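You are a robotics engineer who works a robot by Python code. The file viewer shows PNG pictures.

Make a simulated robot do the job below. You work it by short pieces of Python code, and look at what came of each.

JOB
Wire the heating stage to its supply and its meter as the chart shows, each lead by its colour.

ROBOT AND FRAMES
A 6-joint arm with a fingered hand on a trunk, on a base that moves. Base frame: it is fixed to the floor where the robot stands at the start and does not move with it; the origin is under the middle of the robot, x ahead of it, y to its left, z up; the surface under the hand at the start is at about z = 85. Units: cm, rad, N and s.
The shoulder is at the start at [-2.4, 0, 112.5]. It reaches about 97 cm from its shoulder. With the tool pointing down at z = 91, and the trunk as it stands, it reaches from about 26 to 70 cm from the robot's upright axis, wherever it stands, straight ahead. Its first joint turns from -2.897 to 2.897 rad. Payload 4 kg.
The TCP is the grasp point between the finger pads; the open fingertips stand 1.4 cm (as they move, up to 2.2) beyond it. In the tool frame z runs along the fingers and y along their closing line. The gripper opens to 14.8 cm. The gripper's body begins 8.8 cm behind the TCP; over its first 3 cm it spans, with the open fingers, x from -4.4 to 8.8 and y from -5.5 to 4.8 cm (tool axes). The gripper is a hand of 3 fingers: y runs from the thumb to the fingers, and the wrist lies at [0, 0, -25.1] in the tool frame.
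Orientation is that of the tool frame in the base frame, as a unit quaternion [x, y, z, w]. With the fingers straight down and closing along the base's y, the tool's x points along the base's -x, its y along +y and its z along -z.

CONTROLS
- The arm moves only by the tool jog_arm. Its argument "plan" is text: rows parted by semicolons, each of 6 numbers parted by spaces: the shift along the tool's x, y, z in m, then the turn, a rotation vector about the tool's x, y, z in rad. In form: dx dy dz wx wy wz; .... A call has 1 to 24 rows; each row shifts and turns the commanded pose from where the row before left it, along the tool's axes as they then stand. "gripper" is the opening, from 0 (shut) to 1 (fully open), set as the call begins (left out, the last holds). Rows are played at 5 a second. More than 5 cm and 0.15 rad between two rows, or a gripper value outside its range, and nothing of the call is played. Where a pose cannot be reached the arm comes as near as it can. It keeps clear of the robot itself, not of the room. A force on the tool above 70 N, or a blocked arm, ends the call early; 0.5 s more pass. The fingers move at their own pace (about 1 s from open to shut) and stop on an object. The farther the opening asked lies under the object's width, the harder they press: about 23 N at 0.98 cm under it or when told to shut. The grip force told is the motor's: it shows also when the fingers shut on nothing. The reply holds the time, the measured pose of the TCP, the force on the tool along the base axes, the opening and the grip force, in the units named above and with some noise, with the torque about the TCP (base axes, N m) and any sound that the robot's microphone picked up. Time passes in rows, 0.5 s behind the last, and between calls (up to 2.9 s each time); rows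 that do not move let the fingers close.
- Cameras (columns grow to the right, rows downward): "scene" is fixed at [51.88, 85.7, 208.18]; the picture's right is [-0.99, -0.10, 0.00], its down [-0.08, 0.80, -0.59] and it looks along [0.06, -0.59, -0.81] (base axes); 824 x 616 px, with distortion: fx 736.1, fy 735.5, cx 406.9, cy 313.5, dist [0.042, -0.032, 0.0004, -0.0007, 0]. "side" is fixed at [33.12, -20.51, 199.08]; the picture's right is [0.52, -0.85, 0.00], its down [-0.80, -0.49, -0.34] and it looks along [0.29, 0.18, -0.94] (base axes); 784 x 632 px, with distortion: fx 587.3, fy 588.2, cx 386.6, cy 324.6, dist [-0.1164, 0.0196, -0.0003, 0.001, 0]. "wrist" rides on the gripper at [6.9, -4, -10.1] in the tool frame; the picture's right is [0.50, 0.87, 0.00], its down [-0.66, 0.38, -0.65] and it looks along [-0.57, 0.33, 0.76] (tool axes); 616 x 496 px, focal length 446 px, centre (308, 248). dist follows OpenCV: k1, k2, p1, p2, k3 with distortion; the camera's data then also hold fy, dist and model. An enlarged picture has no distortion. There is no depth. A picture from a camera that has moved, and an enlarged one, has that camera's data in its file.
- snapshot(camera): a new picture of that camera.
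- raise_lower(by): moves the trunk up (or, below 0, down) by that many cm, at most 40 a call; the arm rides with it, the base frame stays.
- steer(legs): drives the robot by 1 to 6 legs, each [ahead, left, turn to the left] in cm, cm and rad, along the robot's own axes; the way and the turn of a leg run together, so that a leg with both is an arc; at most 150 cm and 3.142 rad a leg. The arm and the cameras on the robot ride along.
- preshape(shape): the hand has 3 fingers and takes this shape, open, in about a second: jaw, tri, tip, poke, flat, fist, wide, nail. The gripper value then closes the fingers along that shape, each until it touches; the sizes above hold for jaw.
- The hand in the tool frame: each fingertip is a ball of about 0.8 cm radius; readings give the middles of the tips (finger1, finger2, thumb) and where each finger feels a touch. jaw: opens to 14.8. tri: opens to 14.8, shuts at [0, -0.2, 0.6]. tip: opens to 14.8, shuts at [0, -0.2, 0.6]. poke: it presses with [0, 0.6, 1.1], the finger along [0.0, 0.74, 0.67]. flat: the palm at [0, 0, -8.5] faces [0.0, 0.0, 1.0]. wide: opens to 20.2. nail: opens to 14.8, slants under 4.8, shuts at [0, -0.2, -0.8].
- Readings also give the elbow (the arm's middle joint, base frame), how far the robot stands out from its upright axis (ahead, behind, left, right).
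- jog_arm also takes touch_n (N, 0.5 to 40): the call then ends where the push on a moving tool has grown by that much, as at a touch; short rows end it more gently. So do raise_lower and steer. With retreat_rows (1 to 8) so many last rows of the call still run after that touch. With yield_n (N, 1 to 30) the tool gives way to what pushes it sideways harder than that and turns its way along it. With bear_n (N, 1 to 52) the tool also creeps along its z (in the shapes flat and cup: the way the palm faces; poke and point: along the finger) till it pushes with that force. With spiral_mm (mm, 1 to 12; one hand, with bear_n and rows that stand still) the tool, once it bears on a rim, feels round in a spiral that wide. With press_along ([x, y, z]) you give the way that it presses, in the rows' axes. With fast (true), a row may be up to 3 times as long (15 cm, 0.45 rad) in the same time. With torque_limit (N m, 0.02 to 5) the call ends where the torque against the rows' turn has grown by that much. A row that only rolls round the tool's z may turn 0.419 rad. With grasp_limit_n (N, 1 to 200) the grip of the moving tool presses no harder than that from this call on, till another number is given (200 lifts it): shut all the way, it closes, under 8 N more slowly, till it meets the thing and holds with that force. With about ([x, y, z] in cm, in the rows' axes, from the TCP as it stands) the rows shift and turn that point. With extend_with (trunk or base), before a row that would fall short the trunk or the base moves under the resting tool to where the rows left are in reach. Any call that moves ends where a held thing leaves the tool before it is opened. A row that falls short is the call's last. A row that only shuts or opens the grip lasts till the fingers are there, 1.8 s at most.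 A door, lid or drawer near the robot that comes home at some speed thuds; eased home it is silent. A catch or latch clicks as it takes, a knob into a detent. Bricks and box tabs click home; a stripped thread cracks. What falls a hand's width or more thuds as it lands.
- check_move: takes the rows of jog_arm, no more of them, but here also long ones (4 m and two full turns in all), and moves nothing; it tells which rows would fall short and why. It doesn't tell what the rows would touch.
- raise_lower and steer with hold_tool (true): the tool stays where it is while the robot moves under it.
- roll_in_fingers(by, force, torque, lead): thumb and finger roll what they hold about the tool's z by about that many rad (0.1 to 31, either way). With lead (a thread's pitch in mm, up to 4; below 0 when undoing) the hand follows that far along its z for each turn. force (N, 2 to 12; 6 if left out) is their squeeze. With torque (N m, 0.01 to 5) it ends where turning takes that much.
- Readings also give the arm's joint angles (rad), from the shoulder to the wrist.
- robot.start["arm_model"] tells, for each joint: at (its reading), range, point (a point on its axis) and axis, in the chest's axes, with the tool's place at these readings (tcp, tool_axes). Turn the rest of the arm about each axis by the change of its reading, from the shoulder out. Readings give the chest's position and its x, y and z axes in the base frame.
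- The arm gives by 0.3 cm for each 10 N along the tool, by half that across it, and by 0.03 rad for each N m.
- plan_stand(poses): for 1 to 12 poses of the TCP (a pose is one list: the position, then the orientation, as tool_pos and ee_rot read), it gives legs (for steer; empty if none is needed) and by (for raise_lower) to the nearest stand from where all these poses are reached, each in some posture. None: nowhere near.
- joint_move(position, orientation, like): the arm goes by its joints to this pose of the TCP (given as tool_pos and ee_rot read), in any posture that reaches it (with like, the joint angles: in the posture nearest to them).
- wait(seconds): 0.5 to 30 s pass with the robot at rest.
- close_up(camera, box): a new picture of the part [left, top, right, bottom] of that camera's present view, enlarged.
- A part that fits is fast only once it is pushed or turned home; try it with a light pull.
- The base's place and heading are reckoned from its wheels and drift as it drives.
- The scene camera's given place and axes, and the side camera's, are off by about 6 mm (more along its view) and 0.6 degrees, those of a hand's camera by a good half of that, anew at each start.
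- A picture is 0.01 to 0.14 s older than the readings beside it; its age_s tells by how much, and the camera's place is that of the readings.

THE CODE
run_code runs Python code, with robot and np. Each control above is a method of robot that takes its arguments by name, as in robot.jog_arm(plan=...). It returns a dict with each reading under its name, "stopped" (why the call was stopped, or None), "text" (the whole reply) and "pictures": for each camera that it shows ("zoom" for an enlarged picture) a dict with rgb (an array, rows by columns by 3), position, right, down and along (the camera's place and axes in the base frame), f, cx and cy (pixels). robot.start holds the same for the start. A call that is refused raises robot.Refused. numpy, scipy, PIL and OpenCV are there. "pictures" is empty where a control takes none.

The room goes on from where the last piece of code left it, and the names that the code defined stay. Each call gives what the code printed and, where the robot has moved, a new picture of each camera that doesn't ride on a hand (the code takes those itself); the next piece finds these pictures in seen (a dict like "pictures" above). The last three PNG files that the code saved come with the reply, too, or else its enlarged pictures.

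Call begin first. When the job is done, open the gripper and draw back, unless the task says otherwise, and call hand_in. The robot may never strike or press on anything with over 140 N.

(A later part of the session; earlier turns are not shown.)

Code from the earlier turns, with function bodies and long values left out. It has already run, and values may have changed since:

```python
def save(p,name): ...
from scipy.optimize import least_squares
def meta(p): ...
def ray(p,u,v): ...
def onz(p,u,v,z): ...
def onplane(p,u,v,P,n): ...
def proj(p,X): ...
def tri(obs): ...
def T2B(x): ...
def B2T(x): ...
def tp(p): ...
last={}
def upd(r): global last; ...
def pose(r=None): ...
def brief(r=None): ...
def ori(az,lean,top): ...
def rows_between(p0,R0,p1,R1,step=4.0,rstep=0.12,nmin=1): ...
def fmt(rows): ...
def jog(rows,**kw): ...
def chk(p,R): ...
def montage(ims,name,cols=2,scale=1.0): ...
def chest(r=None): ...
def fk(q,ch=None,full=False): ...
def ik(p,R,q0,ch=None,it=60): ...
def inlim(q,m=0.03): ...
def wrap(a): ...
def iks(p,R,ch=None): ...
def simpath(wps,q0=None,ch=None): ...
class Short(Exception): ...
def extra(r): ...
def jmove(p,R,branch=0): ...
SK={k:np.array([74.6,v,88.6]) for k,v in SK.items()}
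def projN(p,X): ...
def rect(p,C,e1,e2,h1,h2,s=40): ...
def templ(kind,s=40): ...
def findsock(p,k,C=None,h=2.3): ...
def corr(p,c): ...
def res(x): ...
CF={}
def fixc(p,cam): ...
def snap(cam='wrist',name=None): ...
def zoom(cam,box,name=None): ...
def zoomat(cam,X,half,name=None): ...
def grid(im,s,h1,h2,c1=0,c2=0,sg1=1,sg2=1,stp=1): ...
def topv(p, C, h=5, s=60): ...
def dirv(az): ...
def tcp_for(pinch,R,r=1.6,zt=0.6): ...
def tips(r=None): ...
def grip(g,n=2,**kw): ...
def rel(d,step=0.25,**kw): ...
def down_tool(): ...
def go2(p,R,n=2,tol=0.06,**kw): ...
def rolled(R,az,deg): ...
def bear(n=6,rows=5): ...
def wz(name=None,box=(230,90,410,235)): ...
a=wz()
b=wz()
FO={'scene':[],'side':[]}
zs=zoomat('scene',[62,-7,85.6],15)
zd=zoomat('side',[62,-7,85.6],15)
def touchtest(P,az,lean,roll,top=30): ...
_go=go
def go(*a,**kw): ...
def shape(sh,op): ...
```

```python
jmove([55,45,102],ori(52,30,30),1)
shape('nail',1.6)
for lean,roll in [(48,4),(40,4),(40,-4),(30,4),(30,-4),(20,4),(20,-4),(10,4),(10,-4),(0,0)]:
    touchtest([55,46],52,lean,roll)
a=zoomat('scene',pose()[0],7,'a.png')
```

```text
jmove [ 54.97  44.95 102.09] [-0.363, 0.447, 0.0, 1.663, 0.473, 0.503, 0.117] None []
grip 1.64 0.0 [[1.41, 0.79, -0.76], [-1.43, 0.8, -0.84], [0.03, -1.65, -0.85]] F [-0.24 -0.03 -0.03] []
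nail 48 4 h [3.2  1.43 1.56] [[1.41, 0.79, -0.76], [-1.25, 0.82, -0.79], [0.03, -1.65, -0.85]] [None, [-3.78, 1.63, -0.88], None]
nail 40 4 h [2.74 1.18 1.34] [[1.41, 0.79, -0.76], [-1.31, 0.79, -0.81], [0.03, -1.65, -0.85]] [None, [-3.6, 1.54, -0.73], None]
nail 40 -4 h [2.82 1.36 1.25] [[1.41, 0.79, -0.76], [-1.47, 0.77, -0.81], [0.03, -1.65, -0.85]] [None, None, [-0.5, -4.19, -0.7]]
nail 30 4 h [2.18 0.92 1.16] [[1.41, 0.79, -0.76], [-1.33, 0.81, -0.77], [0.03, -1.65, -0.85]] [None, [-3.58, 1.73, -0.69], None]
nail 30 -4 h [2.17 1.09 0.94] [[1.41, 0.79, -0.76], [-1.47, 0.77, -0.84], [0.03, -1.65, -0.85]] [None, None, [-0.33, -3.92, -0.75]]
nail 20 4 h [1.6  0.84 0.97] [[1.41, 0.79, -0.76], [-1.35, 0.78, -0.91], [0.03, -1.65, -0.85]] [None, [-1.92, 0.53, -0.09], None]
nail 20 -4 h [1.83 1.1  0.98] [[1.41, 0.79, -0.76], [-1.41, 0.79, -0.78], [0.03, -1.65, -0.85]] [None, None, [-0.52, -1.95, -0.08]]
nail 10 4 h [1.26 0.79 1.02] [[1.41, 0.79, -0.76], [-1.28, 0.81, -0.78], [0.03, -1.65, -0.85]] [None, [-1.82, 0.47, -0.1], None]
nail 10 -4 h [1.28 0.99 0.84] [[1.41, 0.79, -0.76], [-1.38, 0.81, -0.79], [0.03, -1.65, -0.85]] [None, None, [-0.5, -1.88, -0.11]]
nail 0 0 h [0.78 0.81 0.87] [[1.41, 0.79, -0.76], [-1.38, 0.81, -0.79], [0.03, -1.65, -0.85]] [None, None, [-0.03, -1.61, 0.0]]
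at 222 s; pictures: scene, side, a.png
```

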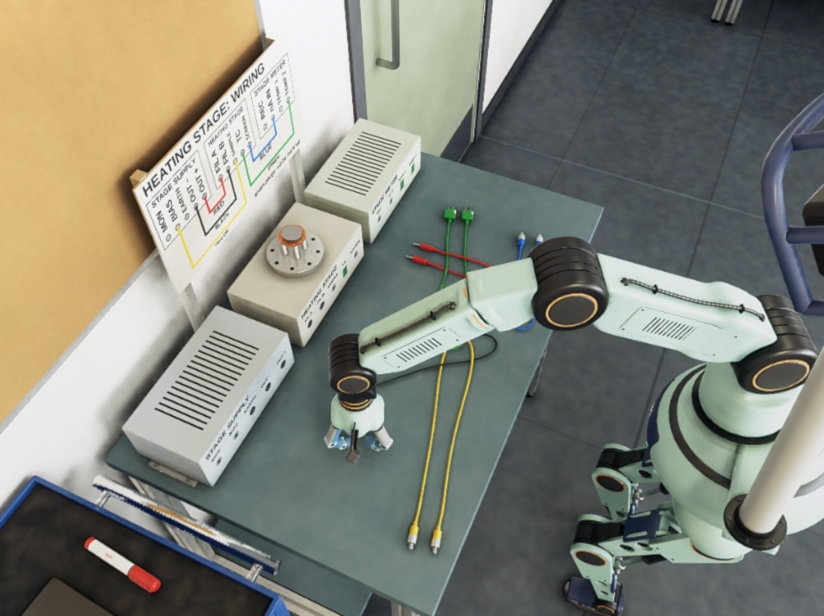

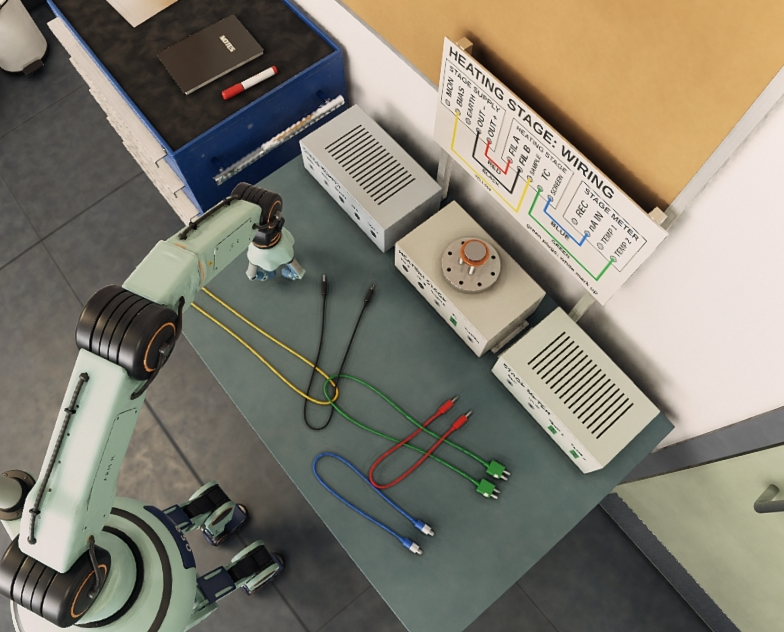

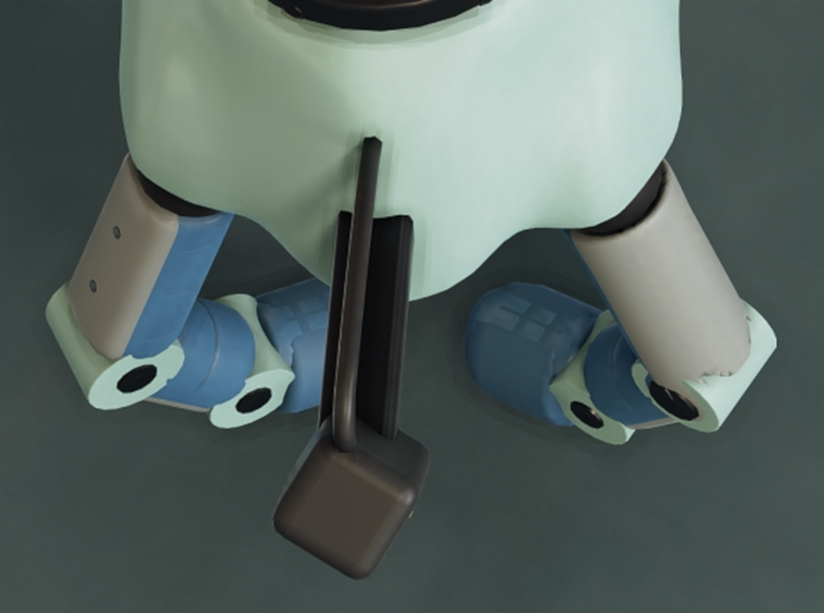

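```python
rel([0,0,12],step=3)
jmove([60,30,102],ori(35,58,0),0)
shape('tip',12)
go([60,31,96],ori(35,58,0),still=2); z1=zoomat('wrist',[62.5,34,85.6],9)
save({'rgb':topv(z1,[63,34,85.6],7,70)},'a.png')
# fixed-camera calibration
ext={'scene':[(zs,[65.93,-2.0,85.6],(265,370)),(zs,[65.88,1.97,85.6],(221,447))],'side':[(zd,[65.93,-2.0,85.6],(1191-824,150)),(zd,[65.88,1.97,85.6],(1123-824,76))]}
for cam in FO:
    O=[o for o in FO[cam] if o[1][1]<58]+[(z,np.array(P),np.array(uv)+0.5) for z,P,uv in ext[cam]]
    f=lambda c: np.concatenate([(projN(corr(z,c),P)-uv)/z['f']*130/0.04 for z,P,uv in O]+[c[:3]/0.8,c[3:]/0.01])
    s=least_squares(f,np.zeros(6)); CF[cam]=s.x; print(cam,np.round(s.x,4)); print((f(s.x)[:-6]*0.04).reshape(-1,2).T)
```

```text
go err 0.19 cm 0.000 rad p [54.92 46.17 99.  ] q [-0.48  0.75  0.    1.1  -0.07  1.17  0.65] F [ 0.09  0.03 -0.3 ] []
jmove [ 59.89  30.11 101.98] [-0.019, 0.426, 0.0, 2.009, -1.002, -0.593, 2.142] None []
grip 11.89 0.0 [[5.79, 3.43, 0.56], [-5.84, 3.34, 0.64], [-0.01, -6.82, 0.62]] F [-0.07 -0.03 -0.03] []
go err 0.18 cm 0.006 rad p [60.1  30.93 95.87] q [-0.04  0.56  0.    2.   -0.81 -0.67  1.94] F [ 0.13  0.37 -0.11] []
scene [ 0.08 -0.4  -1.01 -0.   -0.    0.01]
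[[-0.04 -0.03 -0.01 -0.02  0.02  0.06  0.06  0.06  0.03  0.03  0.02 -0.02 -0.04 -0.07 -0.06]
 [ 0.01 -0.    0.02  0.02 -0.    0.01 -0.01 -0.01 -0.01 -0.    0.03  0.03  0.01 -0.04 -0.05]]
side [ 0.25  0.08  0.07 -0.    0.    0.  ]
[[-0.    0.01 -0.    0.02  0.02 -0.03 -0.04 -0.03  0.04 -0.01 -0.04  0.03  0.1  -0.03 -0.04]
 [-0.04 -0.03  0.01 -0.01  0.05  0.05  0.06  0.03  0.05  0.03  0.02 -0.    0.   -0.12 -0.11]]
at 229 s; pictures: scene, side, a.png
```

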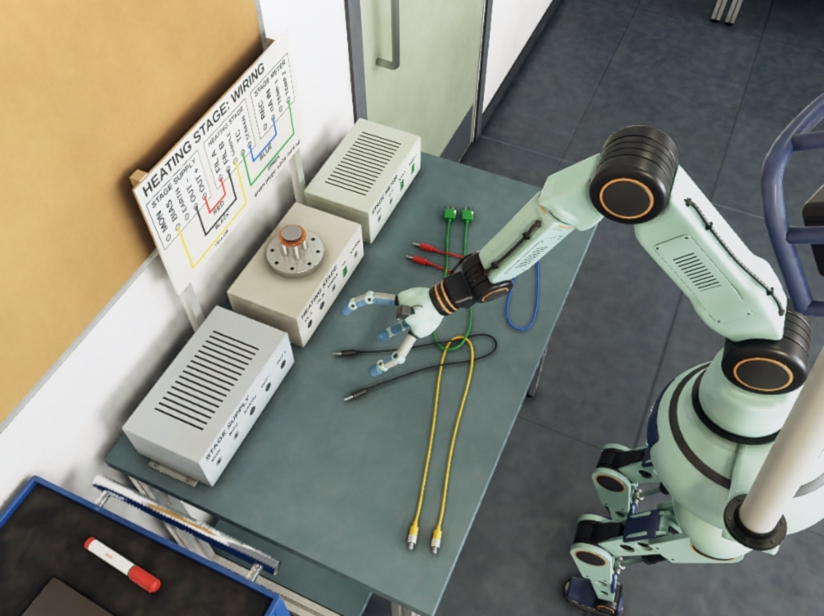

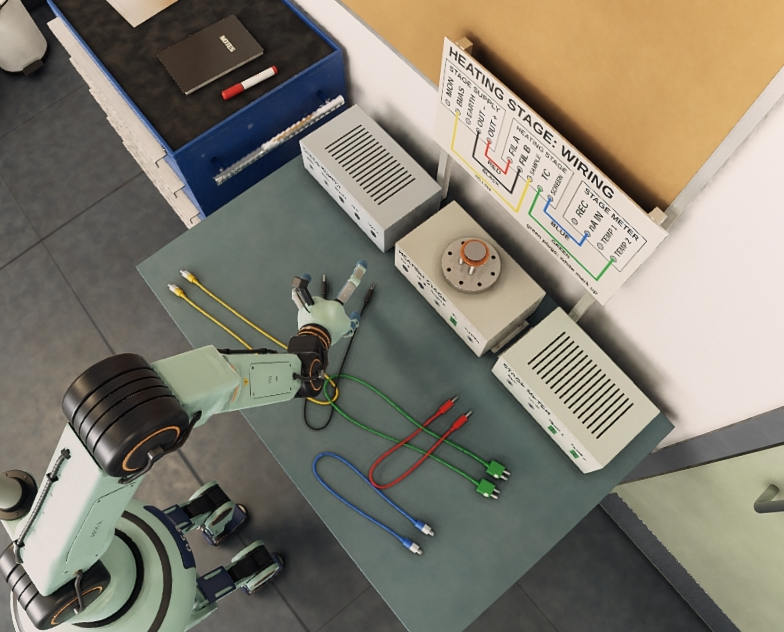

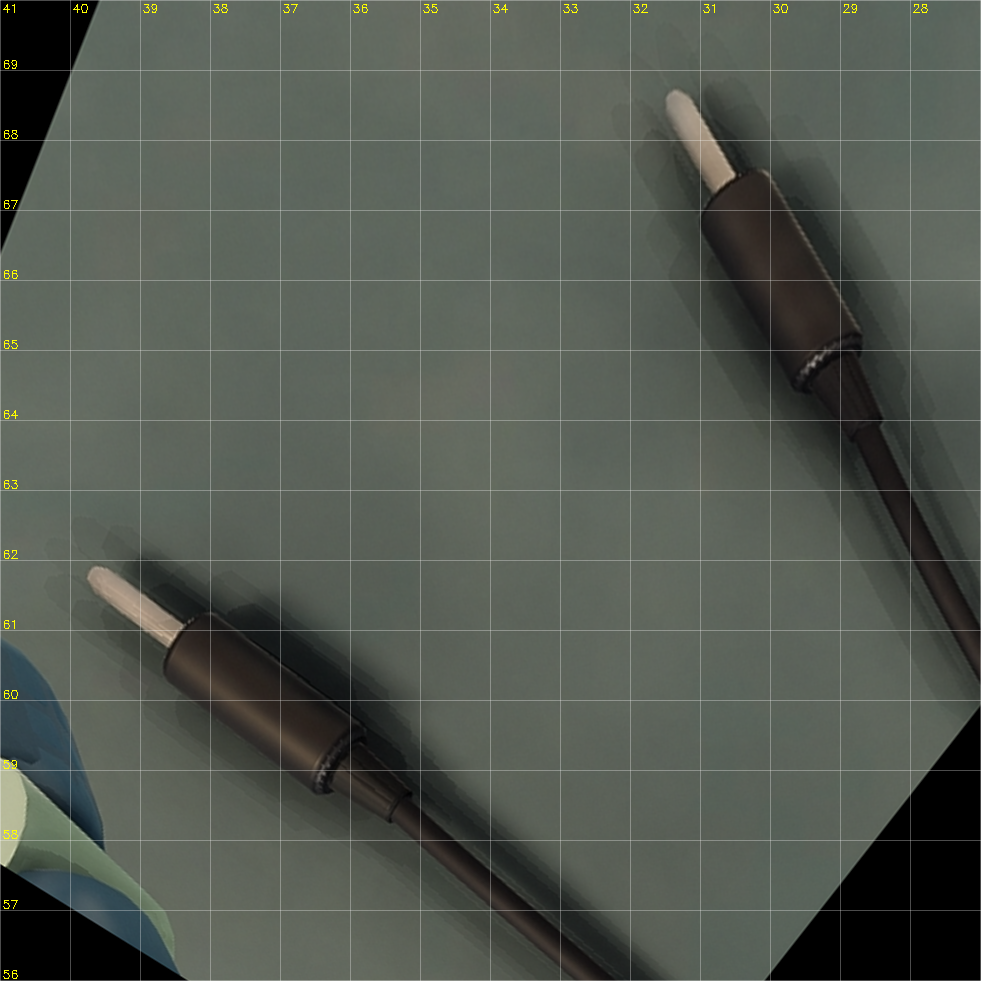

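```python
def straddle(tip,az,back,lean=47,roll=2,op=2.0,r=1.4,top=30):
    R=rolled(ori(az,lean,top),az,roll); pin=np.array([tip[0],tip[1],85.85])-back*dirv(az)
    go(tcp_for(pin+[0,0,4],R,r),R,gripper=op/14.8,quiet=True)
    go2(tcp_for(pin+[0,0,0.8],R,r),R)
    r_=rel([0,0,-1.3],step=0.12,touch_n=3,quiet=True); print(tips()-[0,0,85],extra(r_)[:1]); return pin,R
pin,R=straddle([61.85,39.73],52.7,3.6)
grip(1.55/14.8,5); bear(7,6)
grip(1.15/14.8,5,grasp_limit_n=3); print(tips()[:,2])
r=rel([0,0,1.5],step=0.3); print(last['opening'],last['finger_force'],last['fingertips'])
ims=[wz()]
for i in range(3):
    upd(robot.wait(seconds=3)); ims.append(wz()); print(last['opening'],last['finger_force'],last['fingertips'],extra(last))
montage(ims,'a.png')
```

```text
go2 err [0.07 0.03 0.27] ang 0.009 F [ 0.57 -0.44 -0.4 ] []
STOP stopped in row 9: the force on the tool changed by as much as was asked; the commanded pose now lies on the row's line, as far along as the tool got
[[60.79 38.21  2.93]
 [60.86 35.92  0.87]
 [58.52 37.68  1.05]] ['touch: [-, [-2.31, 0.78, 1.13], [-0.56, -1.95, 1.46]]']
grip 1.61 2.1 [[1.01, 0.64, 0.38], [-1.16, 0.72, 0.45], [0.04, -1.39, 0.47]] F [-0.13  0.09  0.5 ] ['touch: [-, [-1.04, 0.05, 0.58], [-0.47, -0.94, 0.68]]']
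bear [59.75 36.91 86.7 ] [[1.16, 0.63, 0.45], [-1.25, 0.77, 0.49], [0.04, -1.39, 0.47]] [87.37 85.81 85.94] [-1.16  0.31  4.99] 0.4 ['touch: [-, [-1.49, 0.46, 0.83], [-0.48, -1.19, 1.05]]']
grip 1.46 3.2 [[0.92, 0.53, 0.41], [-1.11, 0.68, 0.48], [0.02, -1.36, 0.57]] F [-1.89  0.18  6.02] ['touch: [-, [-0.98, 0.13, 0.62], [-0.4, -1.27, 1.01]]']
[87.18 85.84 85.84]
go err 0.33 cm 0.005 rad p [59.81 37.05 87.87] q [-0.09  0.76  0.    1.74 -1.42 -0.59  1.81] F [-1.71  0.06 -0.1 ] ['touch: [-, [-0.99, 0.0, 0.69], [-0.39, -0.84, 0.7]]']
1.4 3.3 [[0.92, 0.53, 0.41], [-1.11, 0.68, 0.48], [0.0, -1.33, 0.55]]
1.23 2.6 [[0.75, 0.48, 0.37], [-1.08, 0.59, 0.43], [-0.08, -1.27, 0.54]] ['touch: [-, [-1.06, -0.07, 0.71], [-0.51, -0.85, 0.72]]']
1.25 0.0 [[1.18, 0.72, 0.59], [-1.21, 0.72, 0.59], [-0.06, -1.38, 0.51]] []
1.25 0.1 [[1.18, 0.72, 0.59], [-1.21, 0.72, 0.59], [-0.06, -1.38, 0.51]] []
at 250 s; pictures: scene, side, a.png
```

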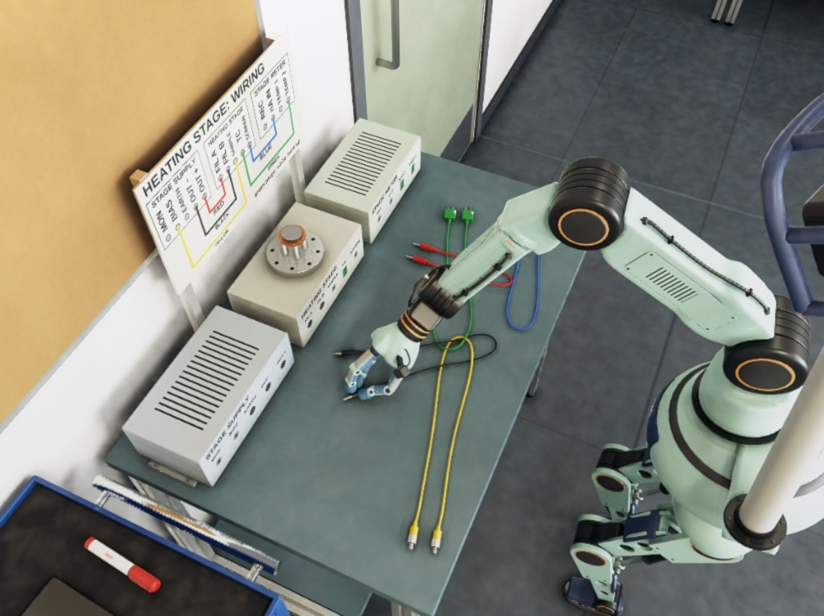

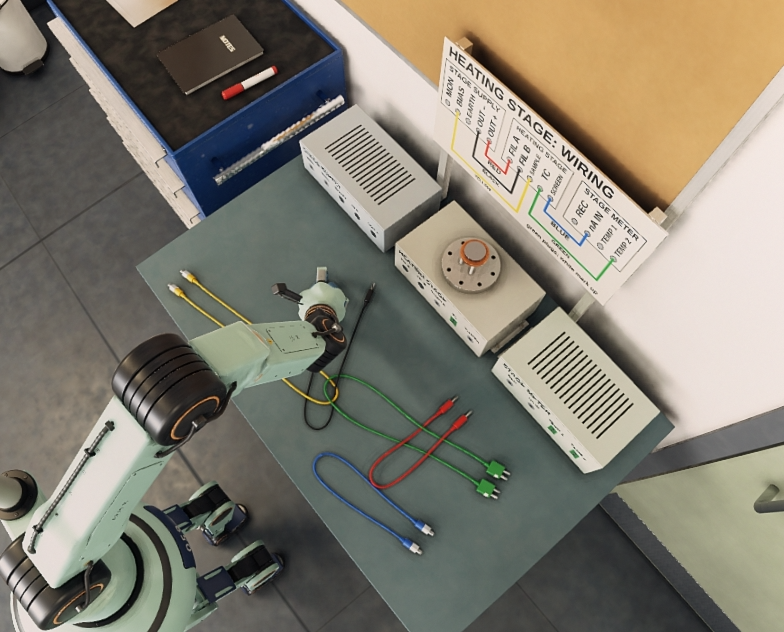

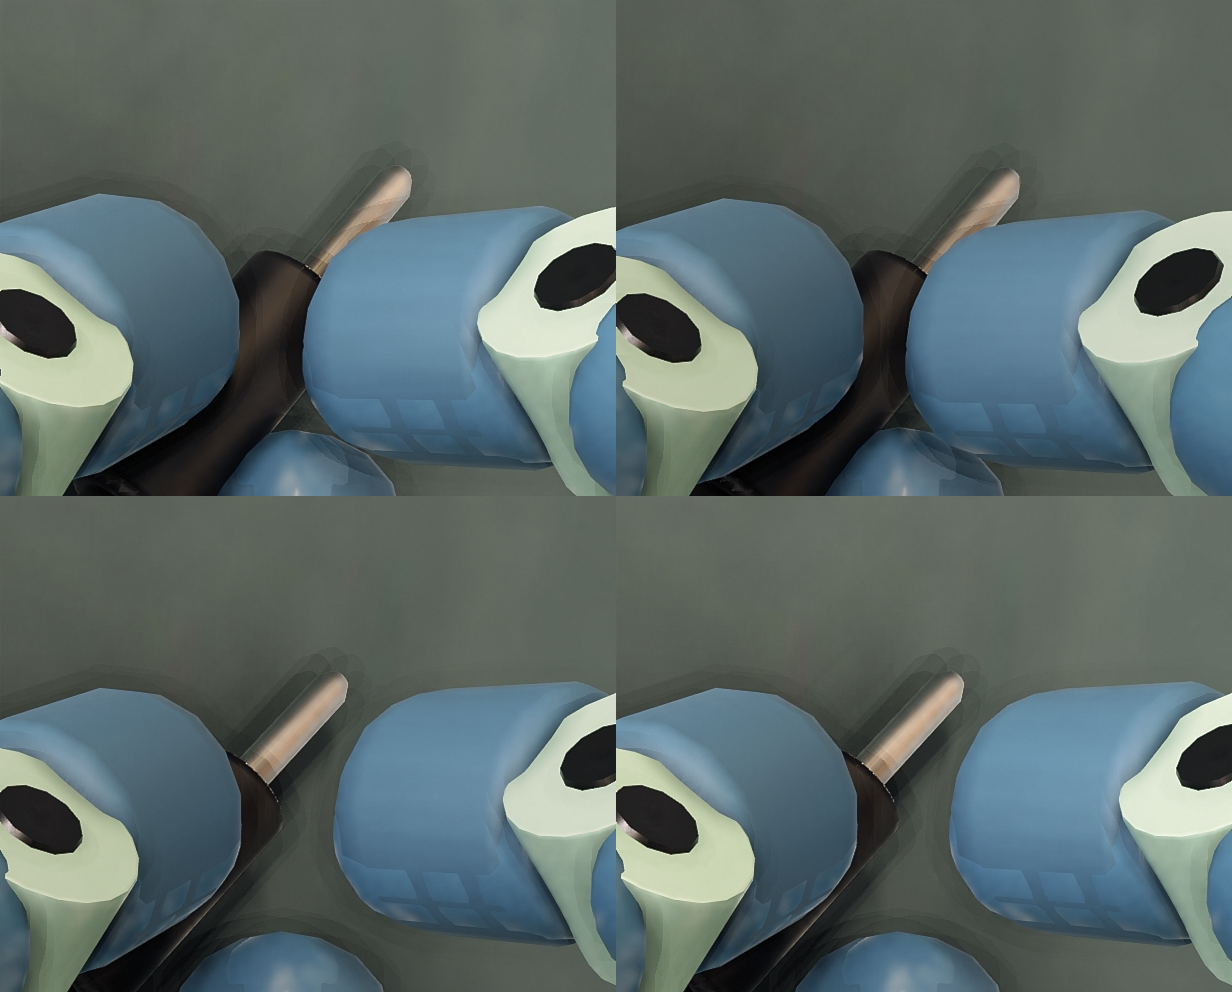

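```python
def clearflag():
    pass
grip(4/14.8,3)
try: rel([0,0,3],step=1.5)
except Short as e: print('short',e); rel([0,0,3],step=1.5)
grip(9/14.8,4)
z1=zoomat('wrist',[60.3,37.5,85.6],5)
save({'rgb':topv(z1,[60.3,37.5,85.6],4,90)},'a.png')
```

```text
grip 4.03 0.0 [[2.4, 1.36, 0.6], [-2.45, 1.38, 0.53], [0.08, -2.78, 0.61]] F [-0.06  0.08  0.05] []
go err 0.24 cm 0.002 rad p [59.84 36.83 90.97] q [-0.09  0.7   0.    1.75 -1.49 -0.58  1.9 ] F [-0.35  0.09 -0.3 ] []
grip 8.96 0.1 [[4.6, 2.59, 0.62], [-4.67, 2.61, 0.61], [-0.01, -5.23, 0.6]] F [-0.06 -0.08  0.23] []
at 253 s; pictures: scene, side, a.png
```

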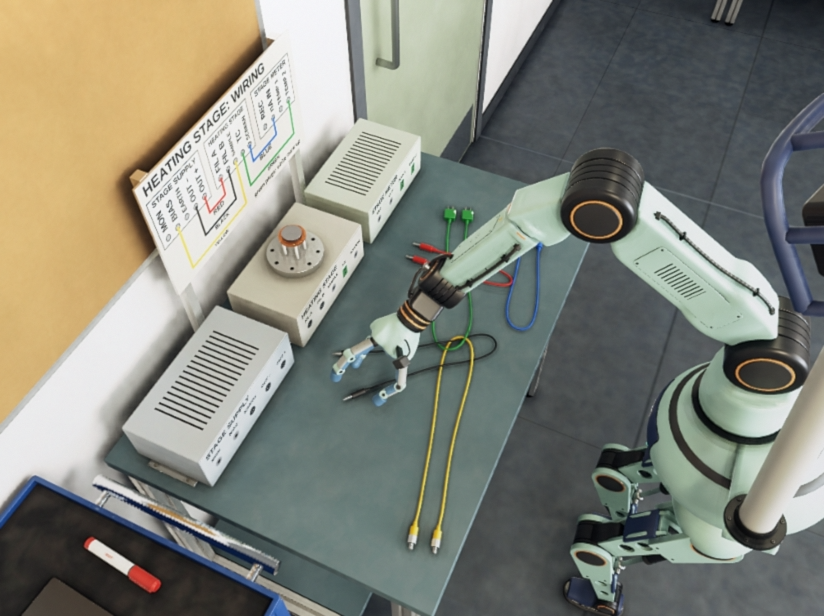

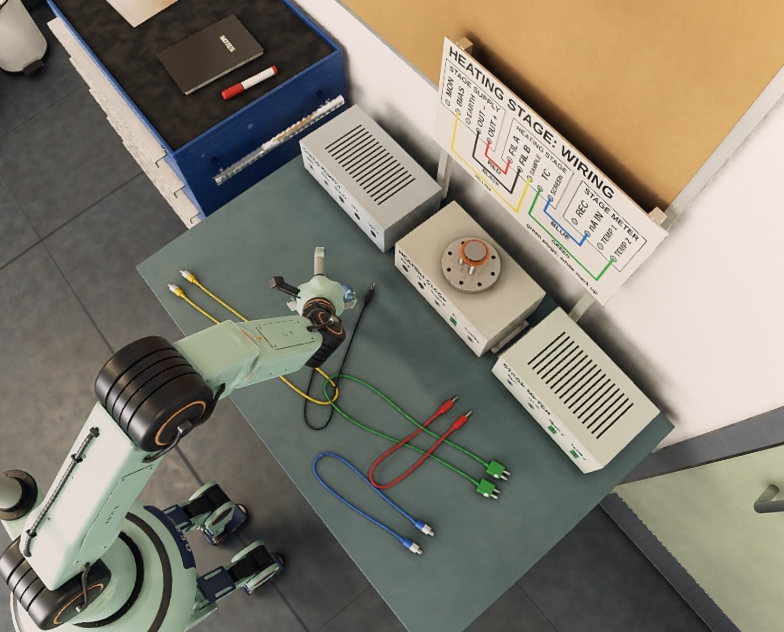

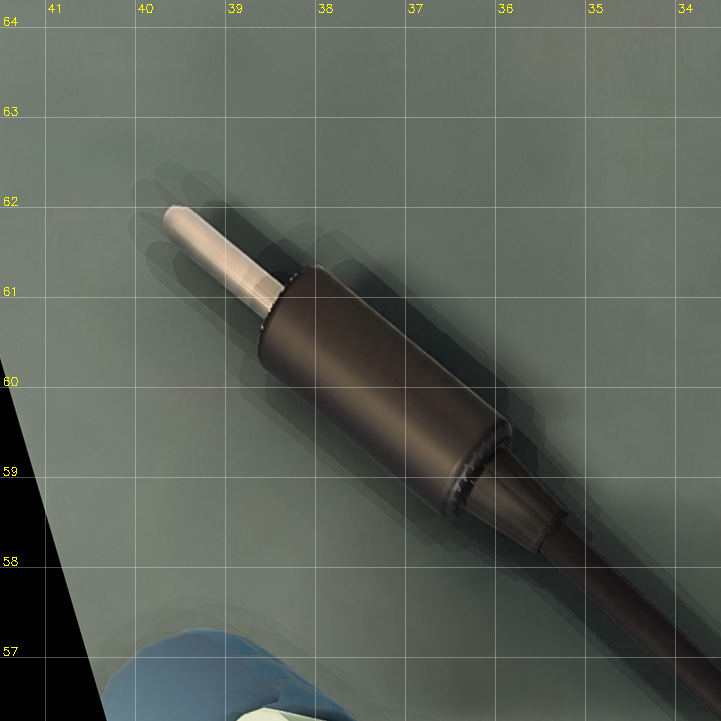

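```python
pin,R=straddle([61.97,39.65],50,3.6)
grip(1.55/14.8,5); bear(7,6)
grip(0,5,grasp_limit_n=3); print(tips()[:,2])
r=rel([0,0,1.3],step=0.3); print(last['opening'],last['finger_force'],last['fingertips'])
ims=[wz()]
for i in range(5):
    upd(robot.wait(seconds=3)); ims.append(wz()); print(last['opening'],last['finger_force'],last['fingertips'],extra(last))
montage(ims,'a.png',3,0.8)
```

```text
go2 err [-0.12  0.18  0.04] ang 0.003 F [ 0.09  0.03 -0.2 ] []
STOP stopped in row 8: the force on the tool changed by as much as was asked; the commanded pose now lies on the row's line, as far along as the tool got
[[60.72 38.12  2.84]
 [60.71 35.92  0.95]
 [58.3  37.77  0.94]] ['touch: [-, -, [-0.47, -1.92, 1.5]]']
grip 1.64 3.0 [[0.99, 0.51, 0.39], [-1.17, 0.68, 0.41], [-0.01, -1.56, 0.51]] F [0.07 0.11 0.33] ['touch: [-, [-1.03, 0.0, 0.67], [-0.54, -1.01, 0.67]]', 'stopped in row 3: the held thing left the tool; the commanded pose is now the measured one']
bear [59.58 36.98 86.77] [[1.19, 0.74, 0.5], [-1.19, 0.8, 0.53], [-0.05, -1.37, 0.52]] [87.45 85.91 85.92] [-0.91  0.24  4.99] 0.5 ['touch: [-, [-1.21, 0.3, 0.78], [-0.5, -1.42, 1.36]]']
grip 1.38 3.0 [[0.94, 0.63, 0.35], [-0.96, 0.84, 0.48], [-0.03, -1.29, 0.51]] F [-1.08  0.57  5.8 ] ['touch: [-, [-0.98, 0.21, 0.54], [-0.41, -1.23, 1.19]]']
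[87.31 86.05 85.92]
go err 0.24 cm 0.004 rad p [59.68 37.   87.81] q [-0.11  0.75  0.    1.76 -1.34 -0.55  1.78] F [ 0.35 -1.36 -0.1 ] ['touch: [-, [-0.92, 0.0, 0.66], [-0.51, -0.94, 0.7]]']
1.1 2.6 [[0.85, 0.53, 0.4], [-1.06, 0.67, 0.48], [-0.03, -1.34, 0.53]]
1.11 3.2 [[0.85, 0.53, 0.4], [-1.01, 0.69, 0.49], [-0.03, -1.34, 0.53]] ['touch: [-, [-0.88, -0.03, 0.74], [-0.41, -0.99, 0.73]]']
0.92 3.0 [[0.7, 0.44, 0.39], [-0.98, 0.62, 0.47], [-0.03, -1.34, 0.53]] ['touch: [-, [-0.97, -0.01, 0.7], [-0.41, -0.84, 0.68]]']
0.95 3.2 [[0.7, 0.44, 0.39], [-1.07, 0.6, 0.6], [-0.04, -1.27, 0.48]] ['touch: [-, [-1.01, 0.04, 0.77], [-0.55, -0.85, 0.71]]']
0.0 2.8 [[0.63, 0.31, 0.7], [-0.62, 0.37, 0.73], [-0.02, -0.75, 0.59]] []
0.0 3.0 [[0.63, 0.31, 0.7], [-0.62, 0.37, 0.73], [-0.02, -0.75, 0.59]] []
at 278 s; pictures: scene, side, a.png
```

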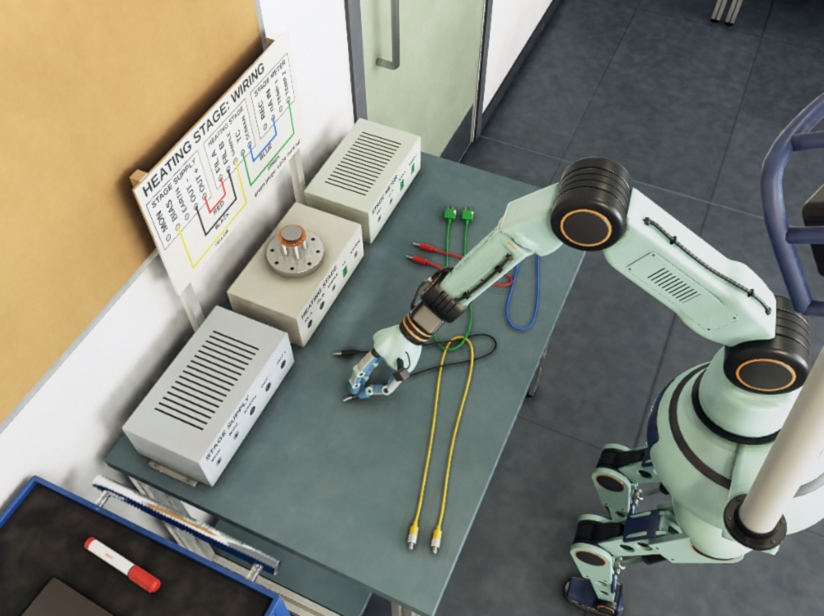

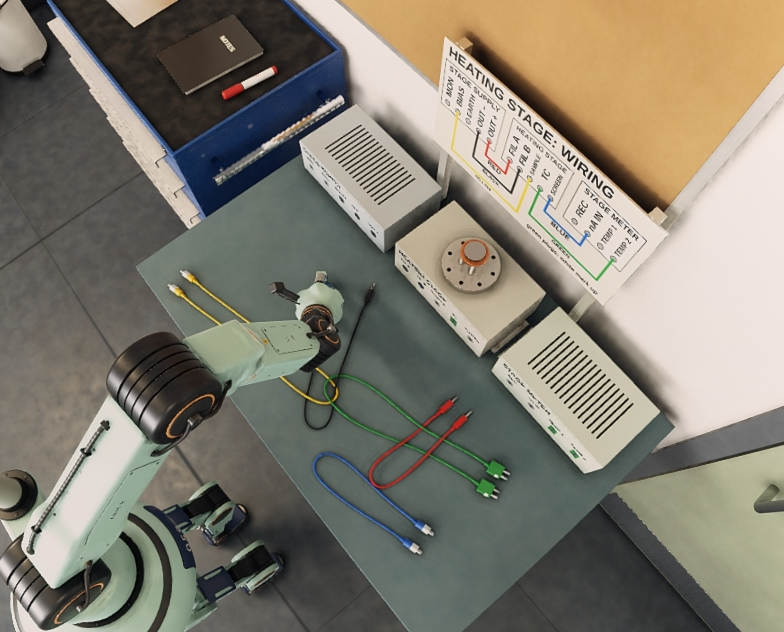

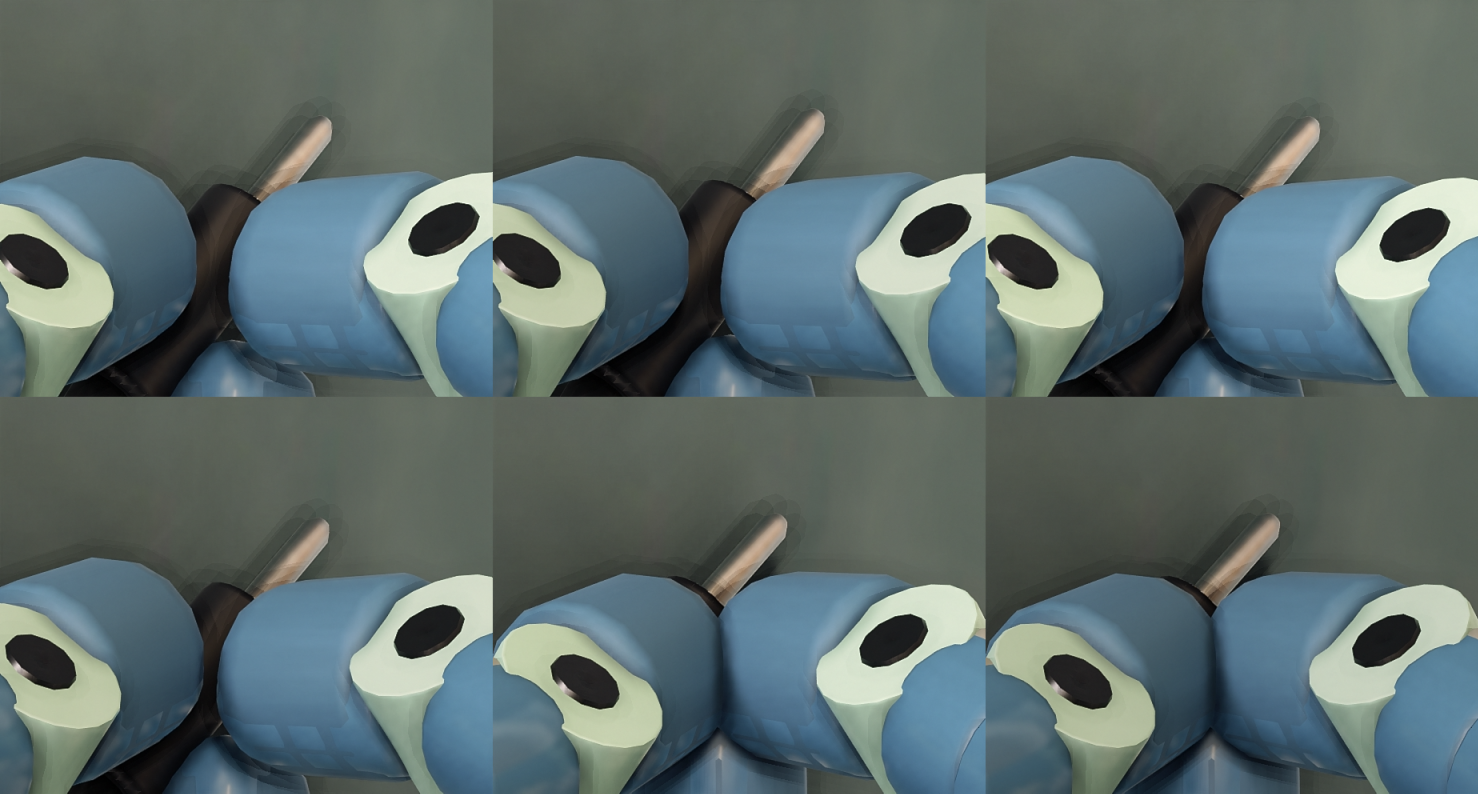

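```python
def safe_up(h,step=2):
    z=pose()[0][2]+h
    for i in range(3):
        try: rel([0,0,z-pose()[0][2]],step=step,quiet=True); return
        except Short as e: print('short',str(e)[:60])
    raise Short('up')
grip(3/14.8,3); safe_up(9)
shape('nail',9)
z1=zoomat('wrist',[60.3,37.5,85.6],5)
save({'rgb':topv(z1,[60.3,37.5,85.6],4,90)},'a.png')
for l in [20,25,28,32]: print(l,iks([60,37,87],rolled(ori(50,l,30),50,2)))
```

```text
grip 2.94 0.0 [[2.01, 1.21, 0.6], [-2.05, 1.17, 0.55], [0.0, -2.36, 0.58]] F [-0.1  -0.02  0.01] []
grip 9.0 0.0 [[4.66, 2.74, 0.58], [-4.63, 2.62, 0.68], [-0.07, -5.27, 0.62]] F [0.   0.09 0.  ] []
20 [(array([-0.22,  0.78,  0.  ,  1.45, -2.74, -0.56, -3.06]), False), (array([-0.22,  0.78,  0.  ,  1.44,  0.4 ,  0.56,  0.08]), True)]
25 [(array([-0.2 ,  0.76,  0.  ,  1.52, -2.53, -0.48,  3.01]), False), (array([-0.2 ,  0.76,  0.  ,  1.52,  0.61,  0.48, -0.13]), True)]
28 [(array([-0.19,  0.75,  0.  ,  1.56, -2.37, -0.44,  2.84]), True), (array([-0.19,  0.75,  0.  ,  1.56,  0.77,  0.44, -0.3 ]), True)]
32 [(array([-0.17,  0.75,  0.  ,  1.61, -2.13, -0.42,  2.59]), True), (array([-0.17,  0.75,  0.  ,  1.61,  1.01,  0.42, -0.55]), True)]
at 284 s; pictures: scene, side, a.png
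```

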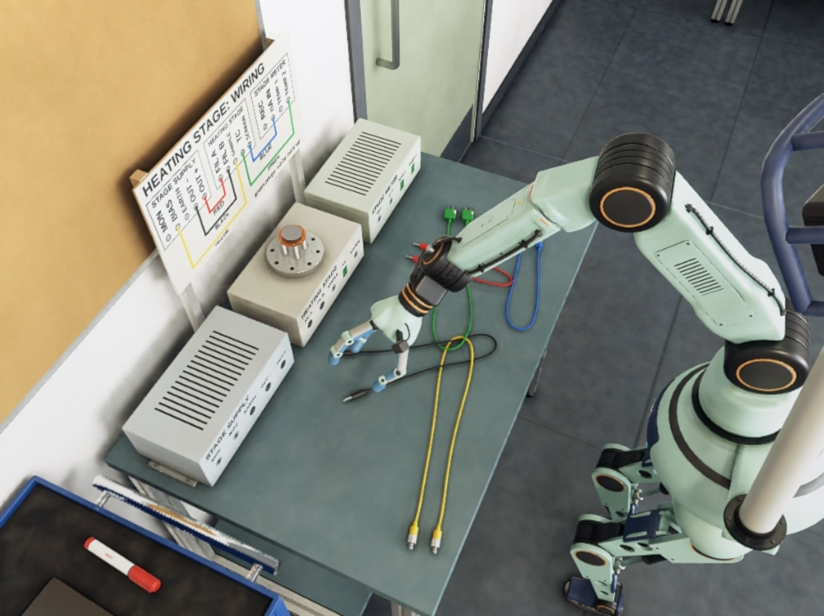

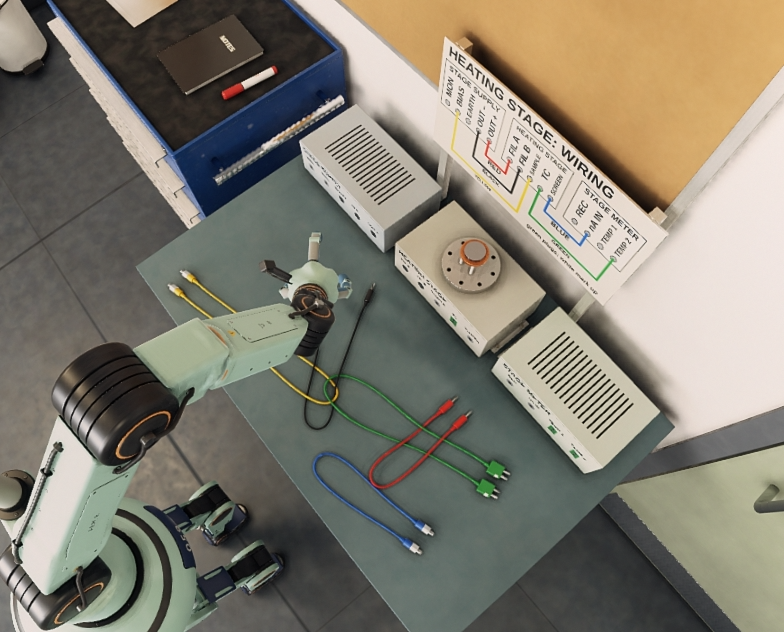

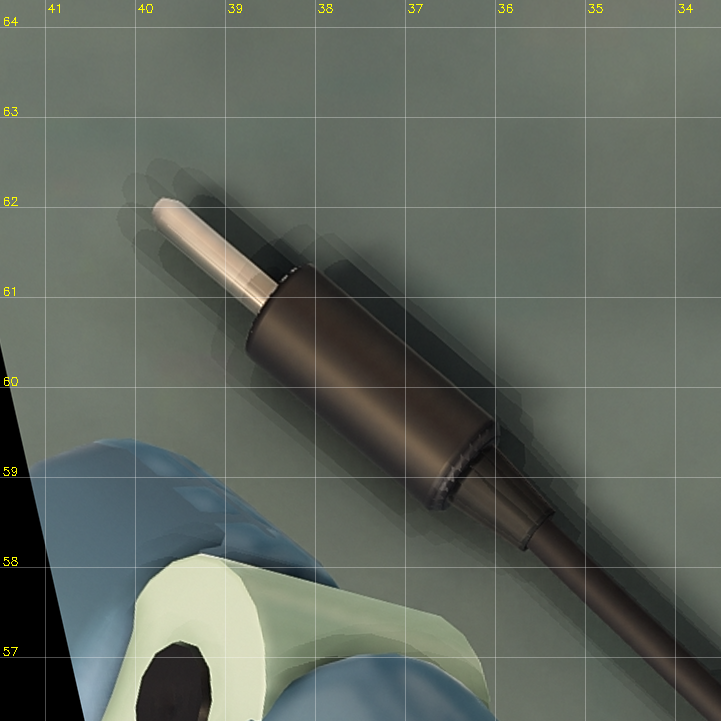

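```python
def straddle(tip,az,back,lean=47,roll=2,op=2.0,r=1.4,top=30,zt=0.6):
    R=rolled(ori(az,lean,top),az,roll); pin=np.array([tip[0],tip[1],85.85])-back*dirv(az)
    grip(op/14.8,5,grasp_limit_n=200)
    go(tcp_for(pin+[0,0,4],R,r,zt),R,quiet=True)
    go2(tcp_for(pin+[0,0,0.9],R,r,zt),R)
    r_=rel([0,0,-1.4],step=0.12,touch_n=3,quiet=True); print(tips()-[0,0,85],extra(r_)[:1]); return pin,R
pin,R=straddle([62.05,39.77],49.5,3.8,lean=28,roll=1,op=2.2,zt=-0.8)
ims=[snap()]
grip(1.7/14.8,5); bear(6,6)
ims.append(snap())
grip(0,6,grasp_limit_n=5); print(tips()[:,2])
ims.append(snap())
r=rel([0,0,1.5],step=0.3); print(last['opening'],last['finger_force'],last['fingertips'])
ims.append(snap())
for i in range(2):
    upd(robot.wait(seconds=5)); ims.append(snap()); print(last['opening'],last['finger_force'],last['fingertips'],extra(last))
montage([i['rgb'][100:330,170:470] for i in ims],'a.png',3,1.6)
a=zoomat('scene',pose()[0],7,'b.png')
```

```text
grip 2.23 0.1 [[1.51, 0.92, -0.86], [-1.64, 0.86, -0.77], [-0.01, -1.89, -0.79]] F [-0.16  0.05  0.04] []
go2 err [ 0.08 -0.07  0.04] ang 0.003 F [ 0.1  -0.28  0.1 ] []
STOP stopped in row 10: the force on the tool changed by as much as was asked; the commanded pose now lies on the row's line, as far along as the tool got
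[[61.08 38.52  2.12]
 [60.75 35.72  0.8 ]
 [58.24 37.82  0.81]] ['touch: [-, [-2.1, 0.68, -0.2], [-0.55, -2.18, -0.08]]']
grip 1.69 0.1 [[1.38, 0.75, -0.84], [-1.41, 0.8, -0.78], [0.04, -1.72, -0.82]] F [-0.1   0.23  0.52] []
bear [60.53 37.54 85.51] [[1.38, 0.75, -0.84], [-1.3, 0.86, -0.9], [-0.01, -1.59, -0.86]] [86.99 85.96 85.91] [-0.65  0.16  5.29] 0.2 ['touch: [-, [-1.71, 0.57, -0.15], [-0.46, -1.87, -0.1]]']
grip 1.29 5.0 [[1.18, 0.75, -0.92], [-1.12, 0.68, -0.89], [0.01, -1.25, -0.88]] F [0.54 0.09 6.01] ['touch: [[0.67, 0.48, -0.28], [-0.85, 0.11, -0.47], [-0.38, -0.93, -0.62]]']
[86.94 85.94 85.97]
go err 0.38 cm 0.003 rad p [60.37 37.54 86.64] q [-0.2   0.77  0.    1.55 -2.39 -0.41  2.88] F [-0.13 -1.2  -1.2 ] ['touch: [[0.64, 0.56, -0.25], [-0.96, 0.11, -0.5], [-0.41, -0.9, -0.56]]']
1.29 3.3 [[1.18, 0.75, -0.92], [-1.29, 0.71, -0.91], [0.06, -1.4, -0.91]]
1.21 3.2 [[1.19, 0.73, -0.85], [-1.29, 0.71, -0.91], [0.06, -1.4, -0.91]] ['touch: [[0.73, 0.52, -0.11], [-1.03, 0.08, -0.37], [-0.4, -0.85, -0.51]]']
1.21 3.6 [[1.19, 0.73, -0.85], [-1.29, 0.71, -0.91], [0.06, -1.4, -0.91]] ['touch: [[0.8, 0.29, -0.09], [-1.05, -0.05, -0.42], [-0.32, -0.85, -0.53]]']
at 308 s; pictures: scene, side, a.png, b.png
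```

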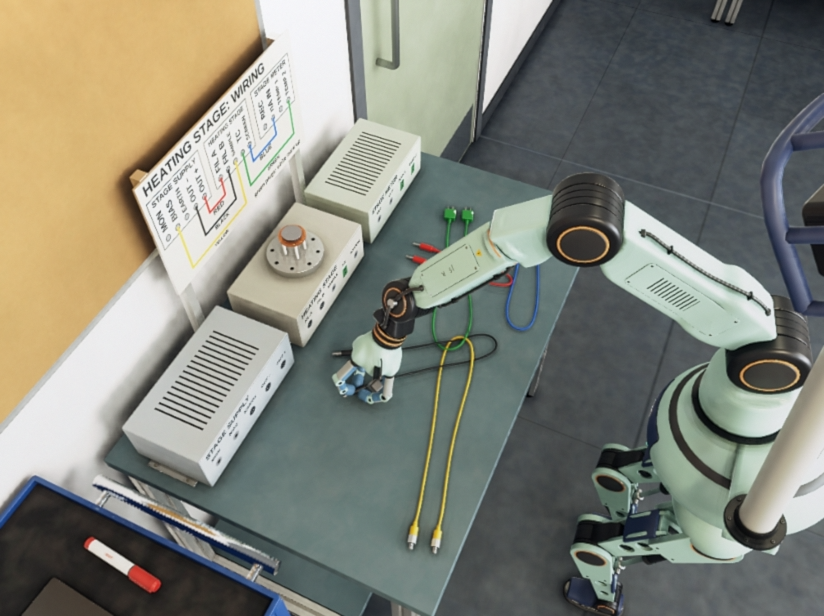

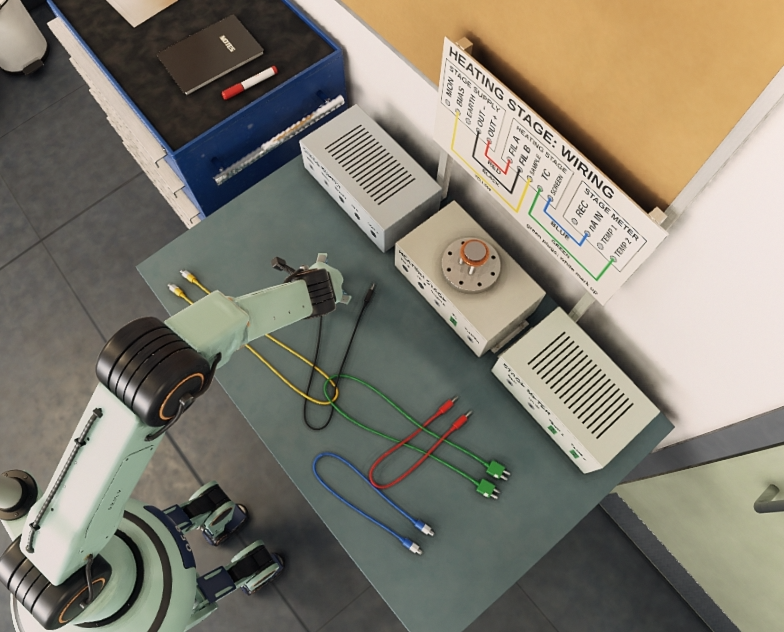

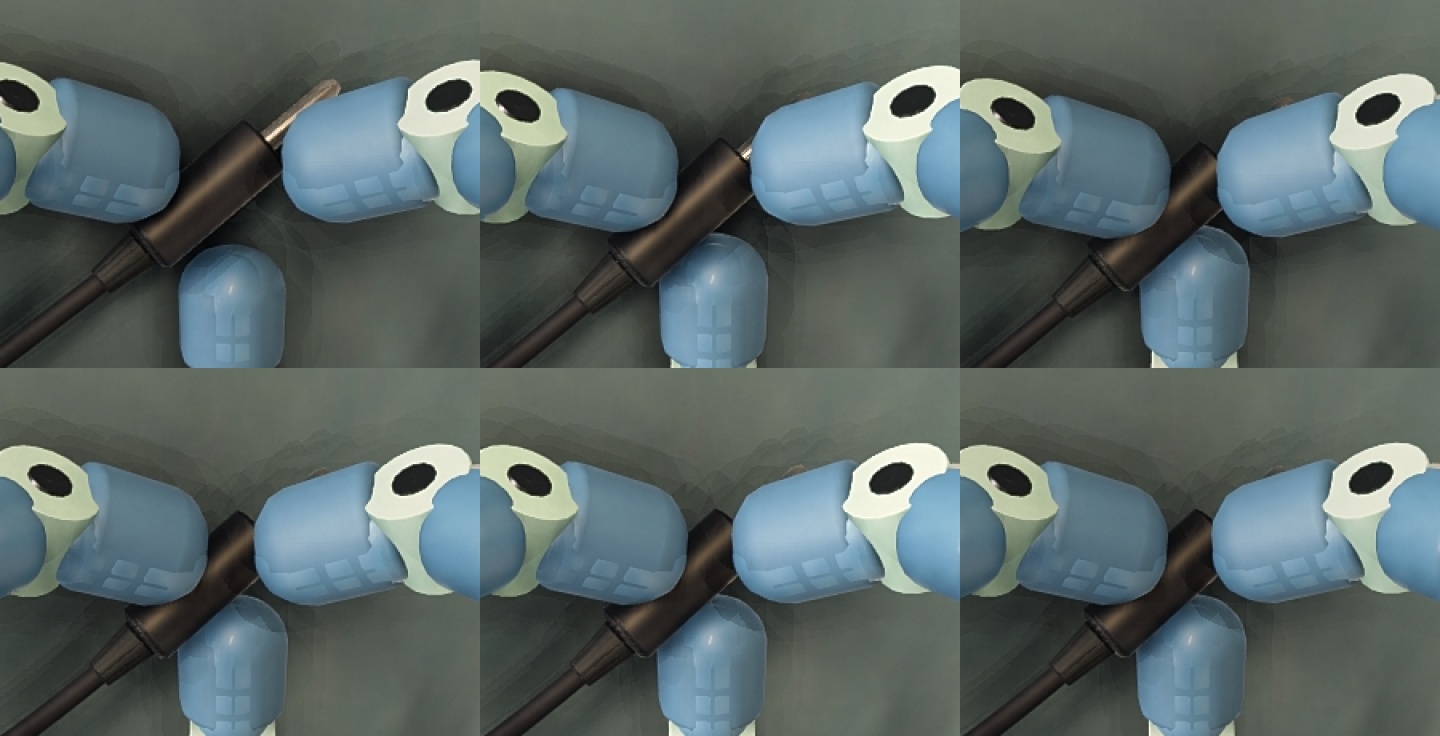

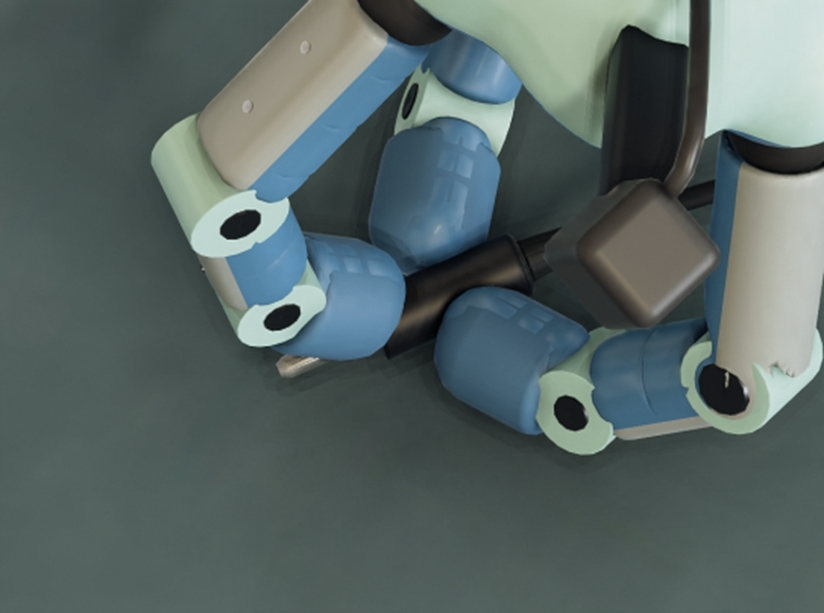

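```python
p,R=pose()
go(p+[0,0,1.2],rolled(ori(49.5,40,30),49.5,1),step=0.5,rstep=0.05)
ims=[snap()]; sc=[zoomat('scene',pose()[0],6)]
for f in [8,14,23]:
    grip(0,8,grasp_limit_n=f); ims.append(snap()); sc.append(zoomat('scene',pose()[0],6))
montage([i['rgb'][100:330,170:470] for i in ims],'a.png',4,1.3)
montage(sc,'b.png',2,0.7)
```

```text
go err 0.17 cm 0.003 rad p [60.44 37.7  87.8 ] q [-0.15  0.74  0.    1.68 -1.65 -0.42  2.12] F [-0.44  0.06 -1.1 ] ['touch: [[0.81, 0.3, -0.15], [-0.96, 0.01, -0.34], [-0.47, -0.94, -0.61]]']
grip 1.29 5.3 [[1.14, 0.68, -0.89], [-1.29, 0.71, -0.91], [0.06, -1.4, -0.91]] F [-0.13 -0.18 -0.22] ['touch: [[0.75, 0.42, -0.21], [-1.11, 0.04, -0.37], [-0.38, -0.88, -0.42]]']
grip 1.22 9.9 [[1.17, 0.61, -0.96], [-1.29, 0.71, -0.91], [0.06, -1.4, -0.91]] F [-0.05 -0.05 -0.18] ['touch: [[0.69, 0.32, -0.21], [-1.01, 0.04, -0.32], [-0.4, -0.88, -0.37]]']
grip 1.16 16.1 [[1.17, 0.61, -0.96], [-1.2, 0.58, -0.85], [-0.03, -1.26, -0.87]] F [-0.18  0.04 -0.15] ['touch: [[0.6, 0.3, -0.19], [-0.99, -0.03, -0.3], [-0.35, -0.87, -0.33]]']
at 315 s; pictures: scene, side, a.png, b.png
```

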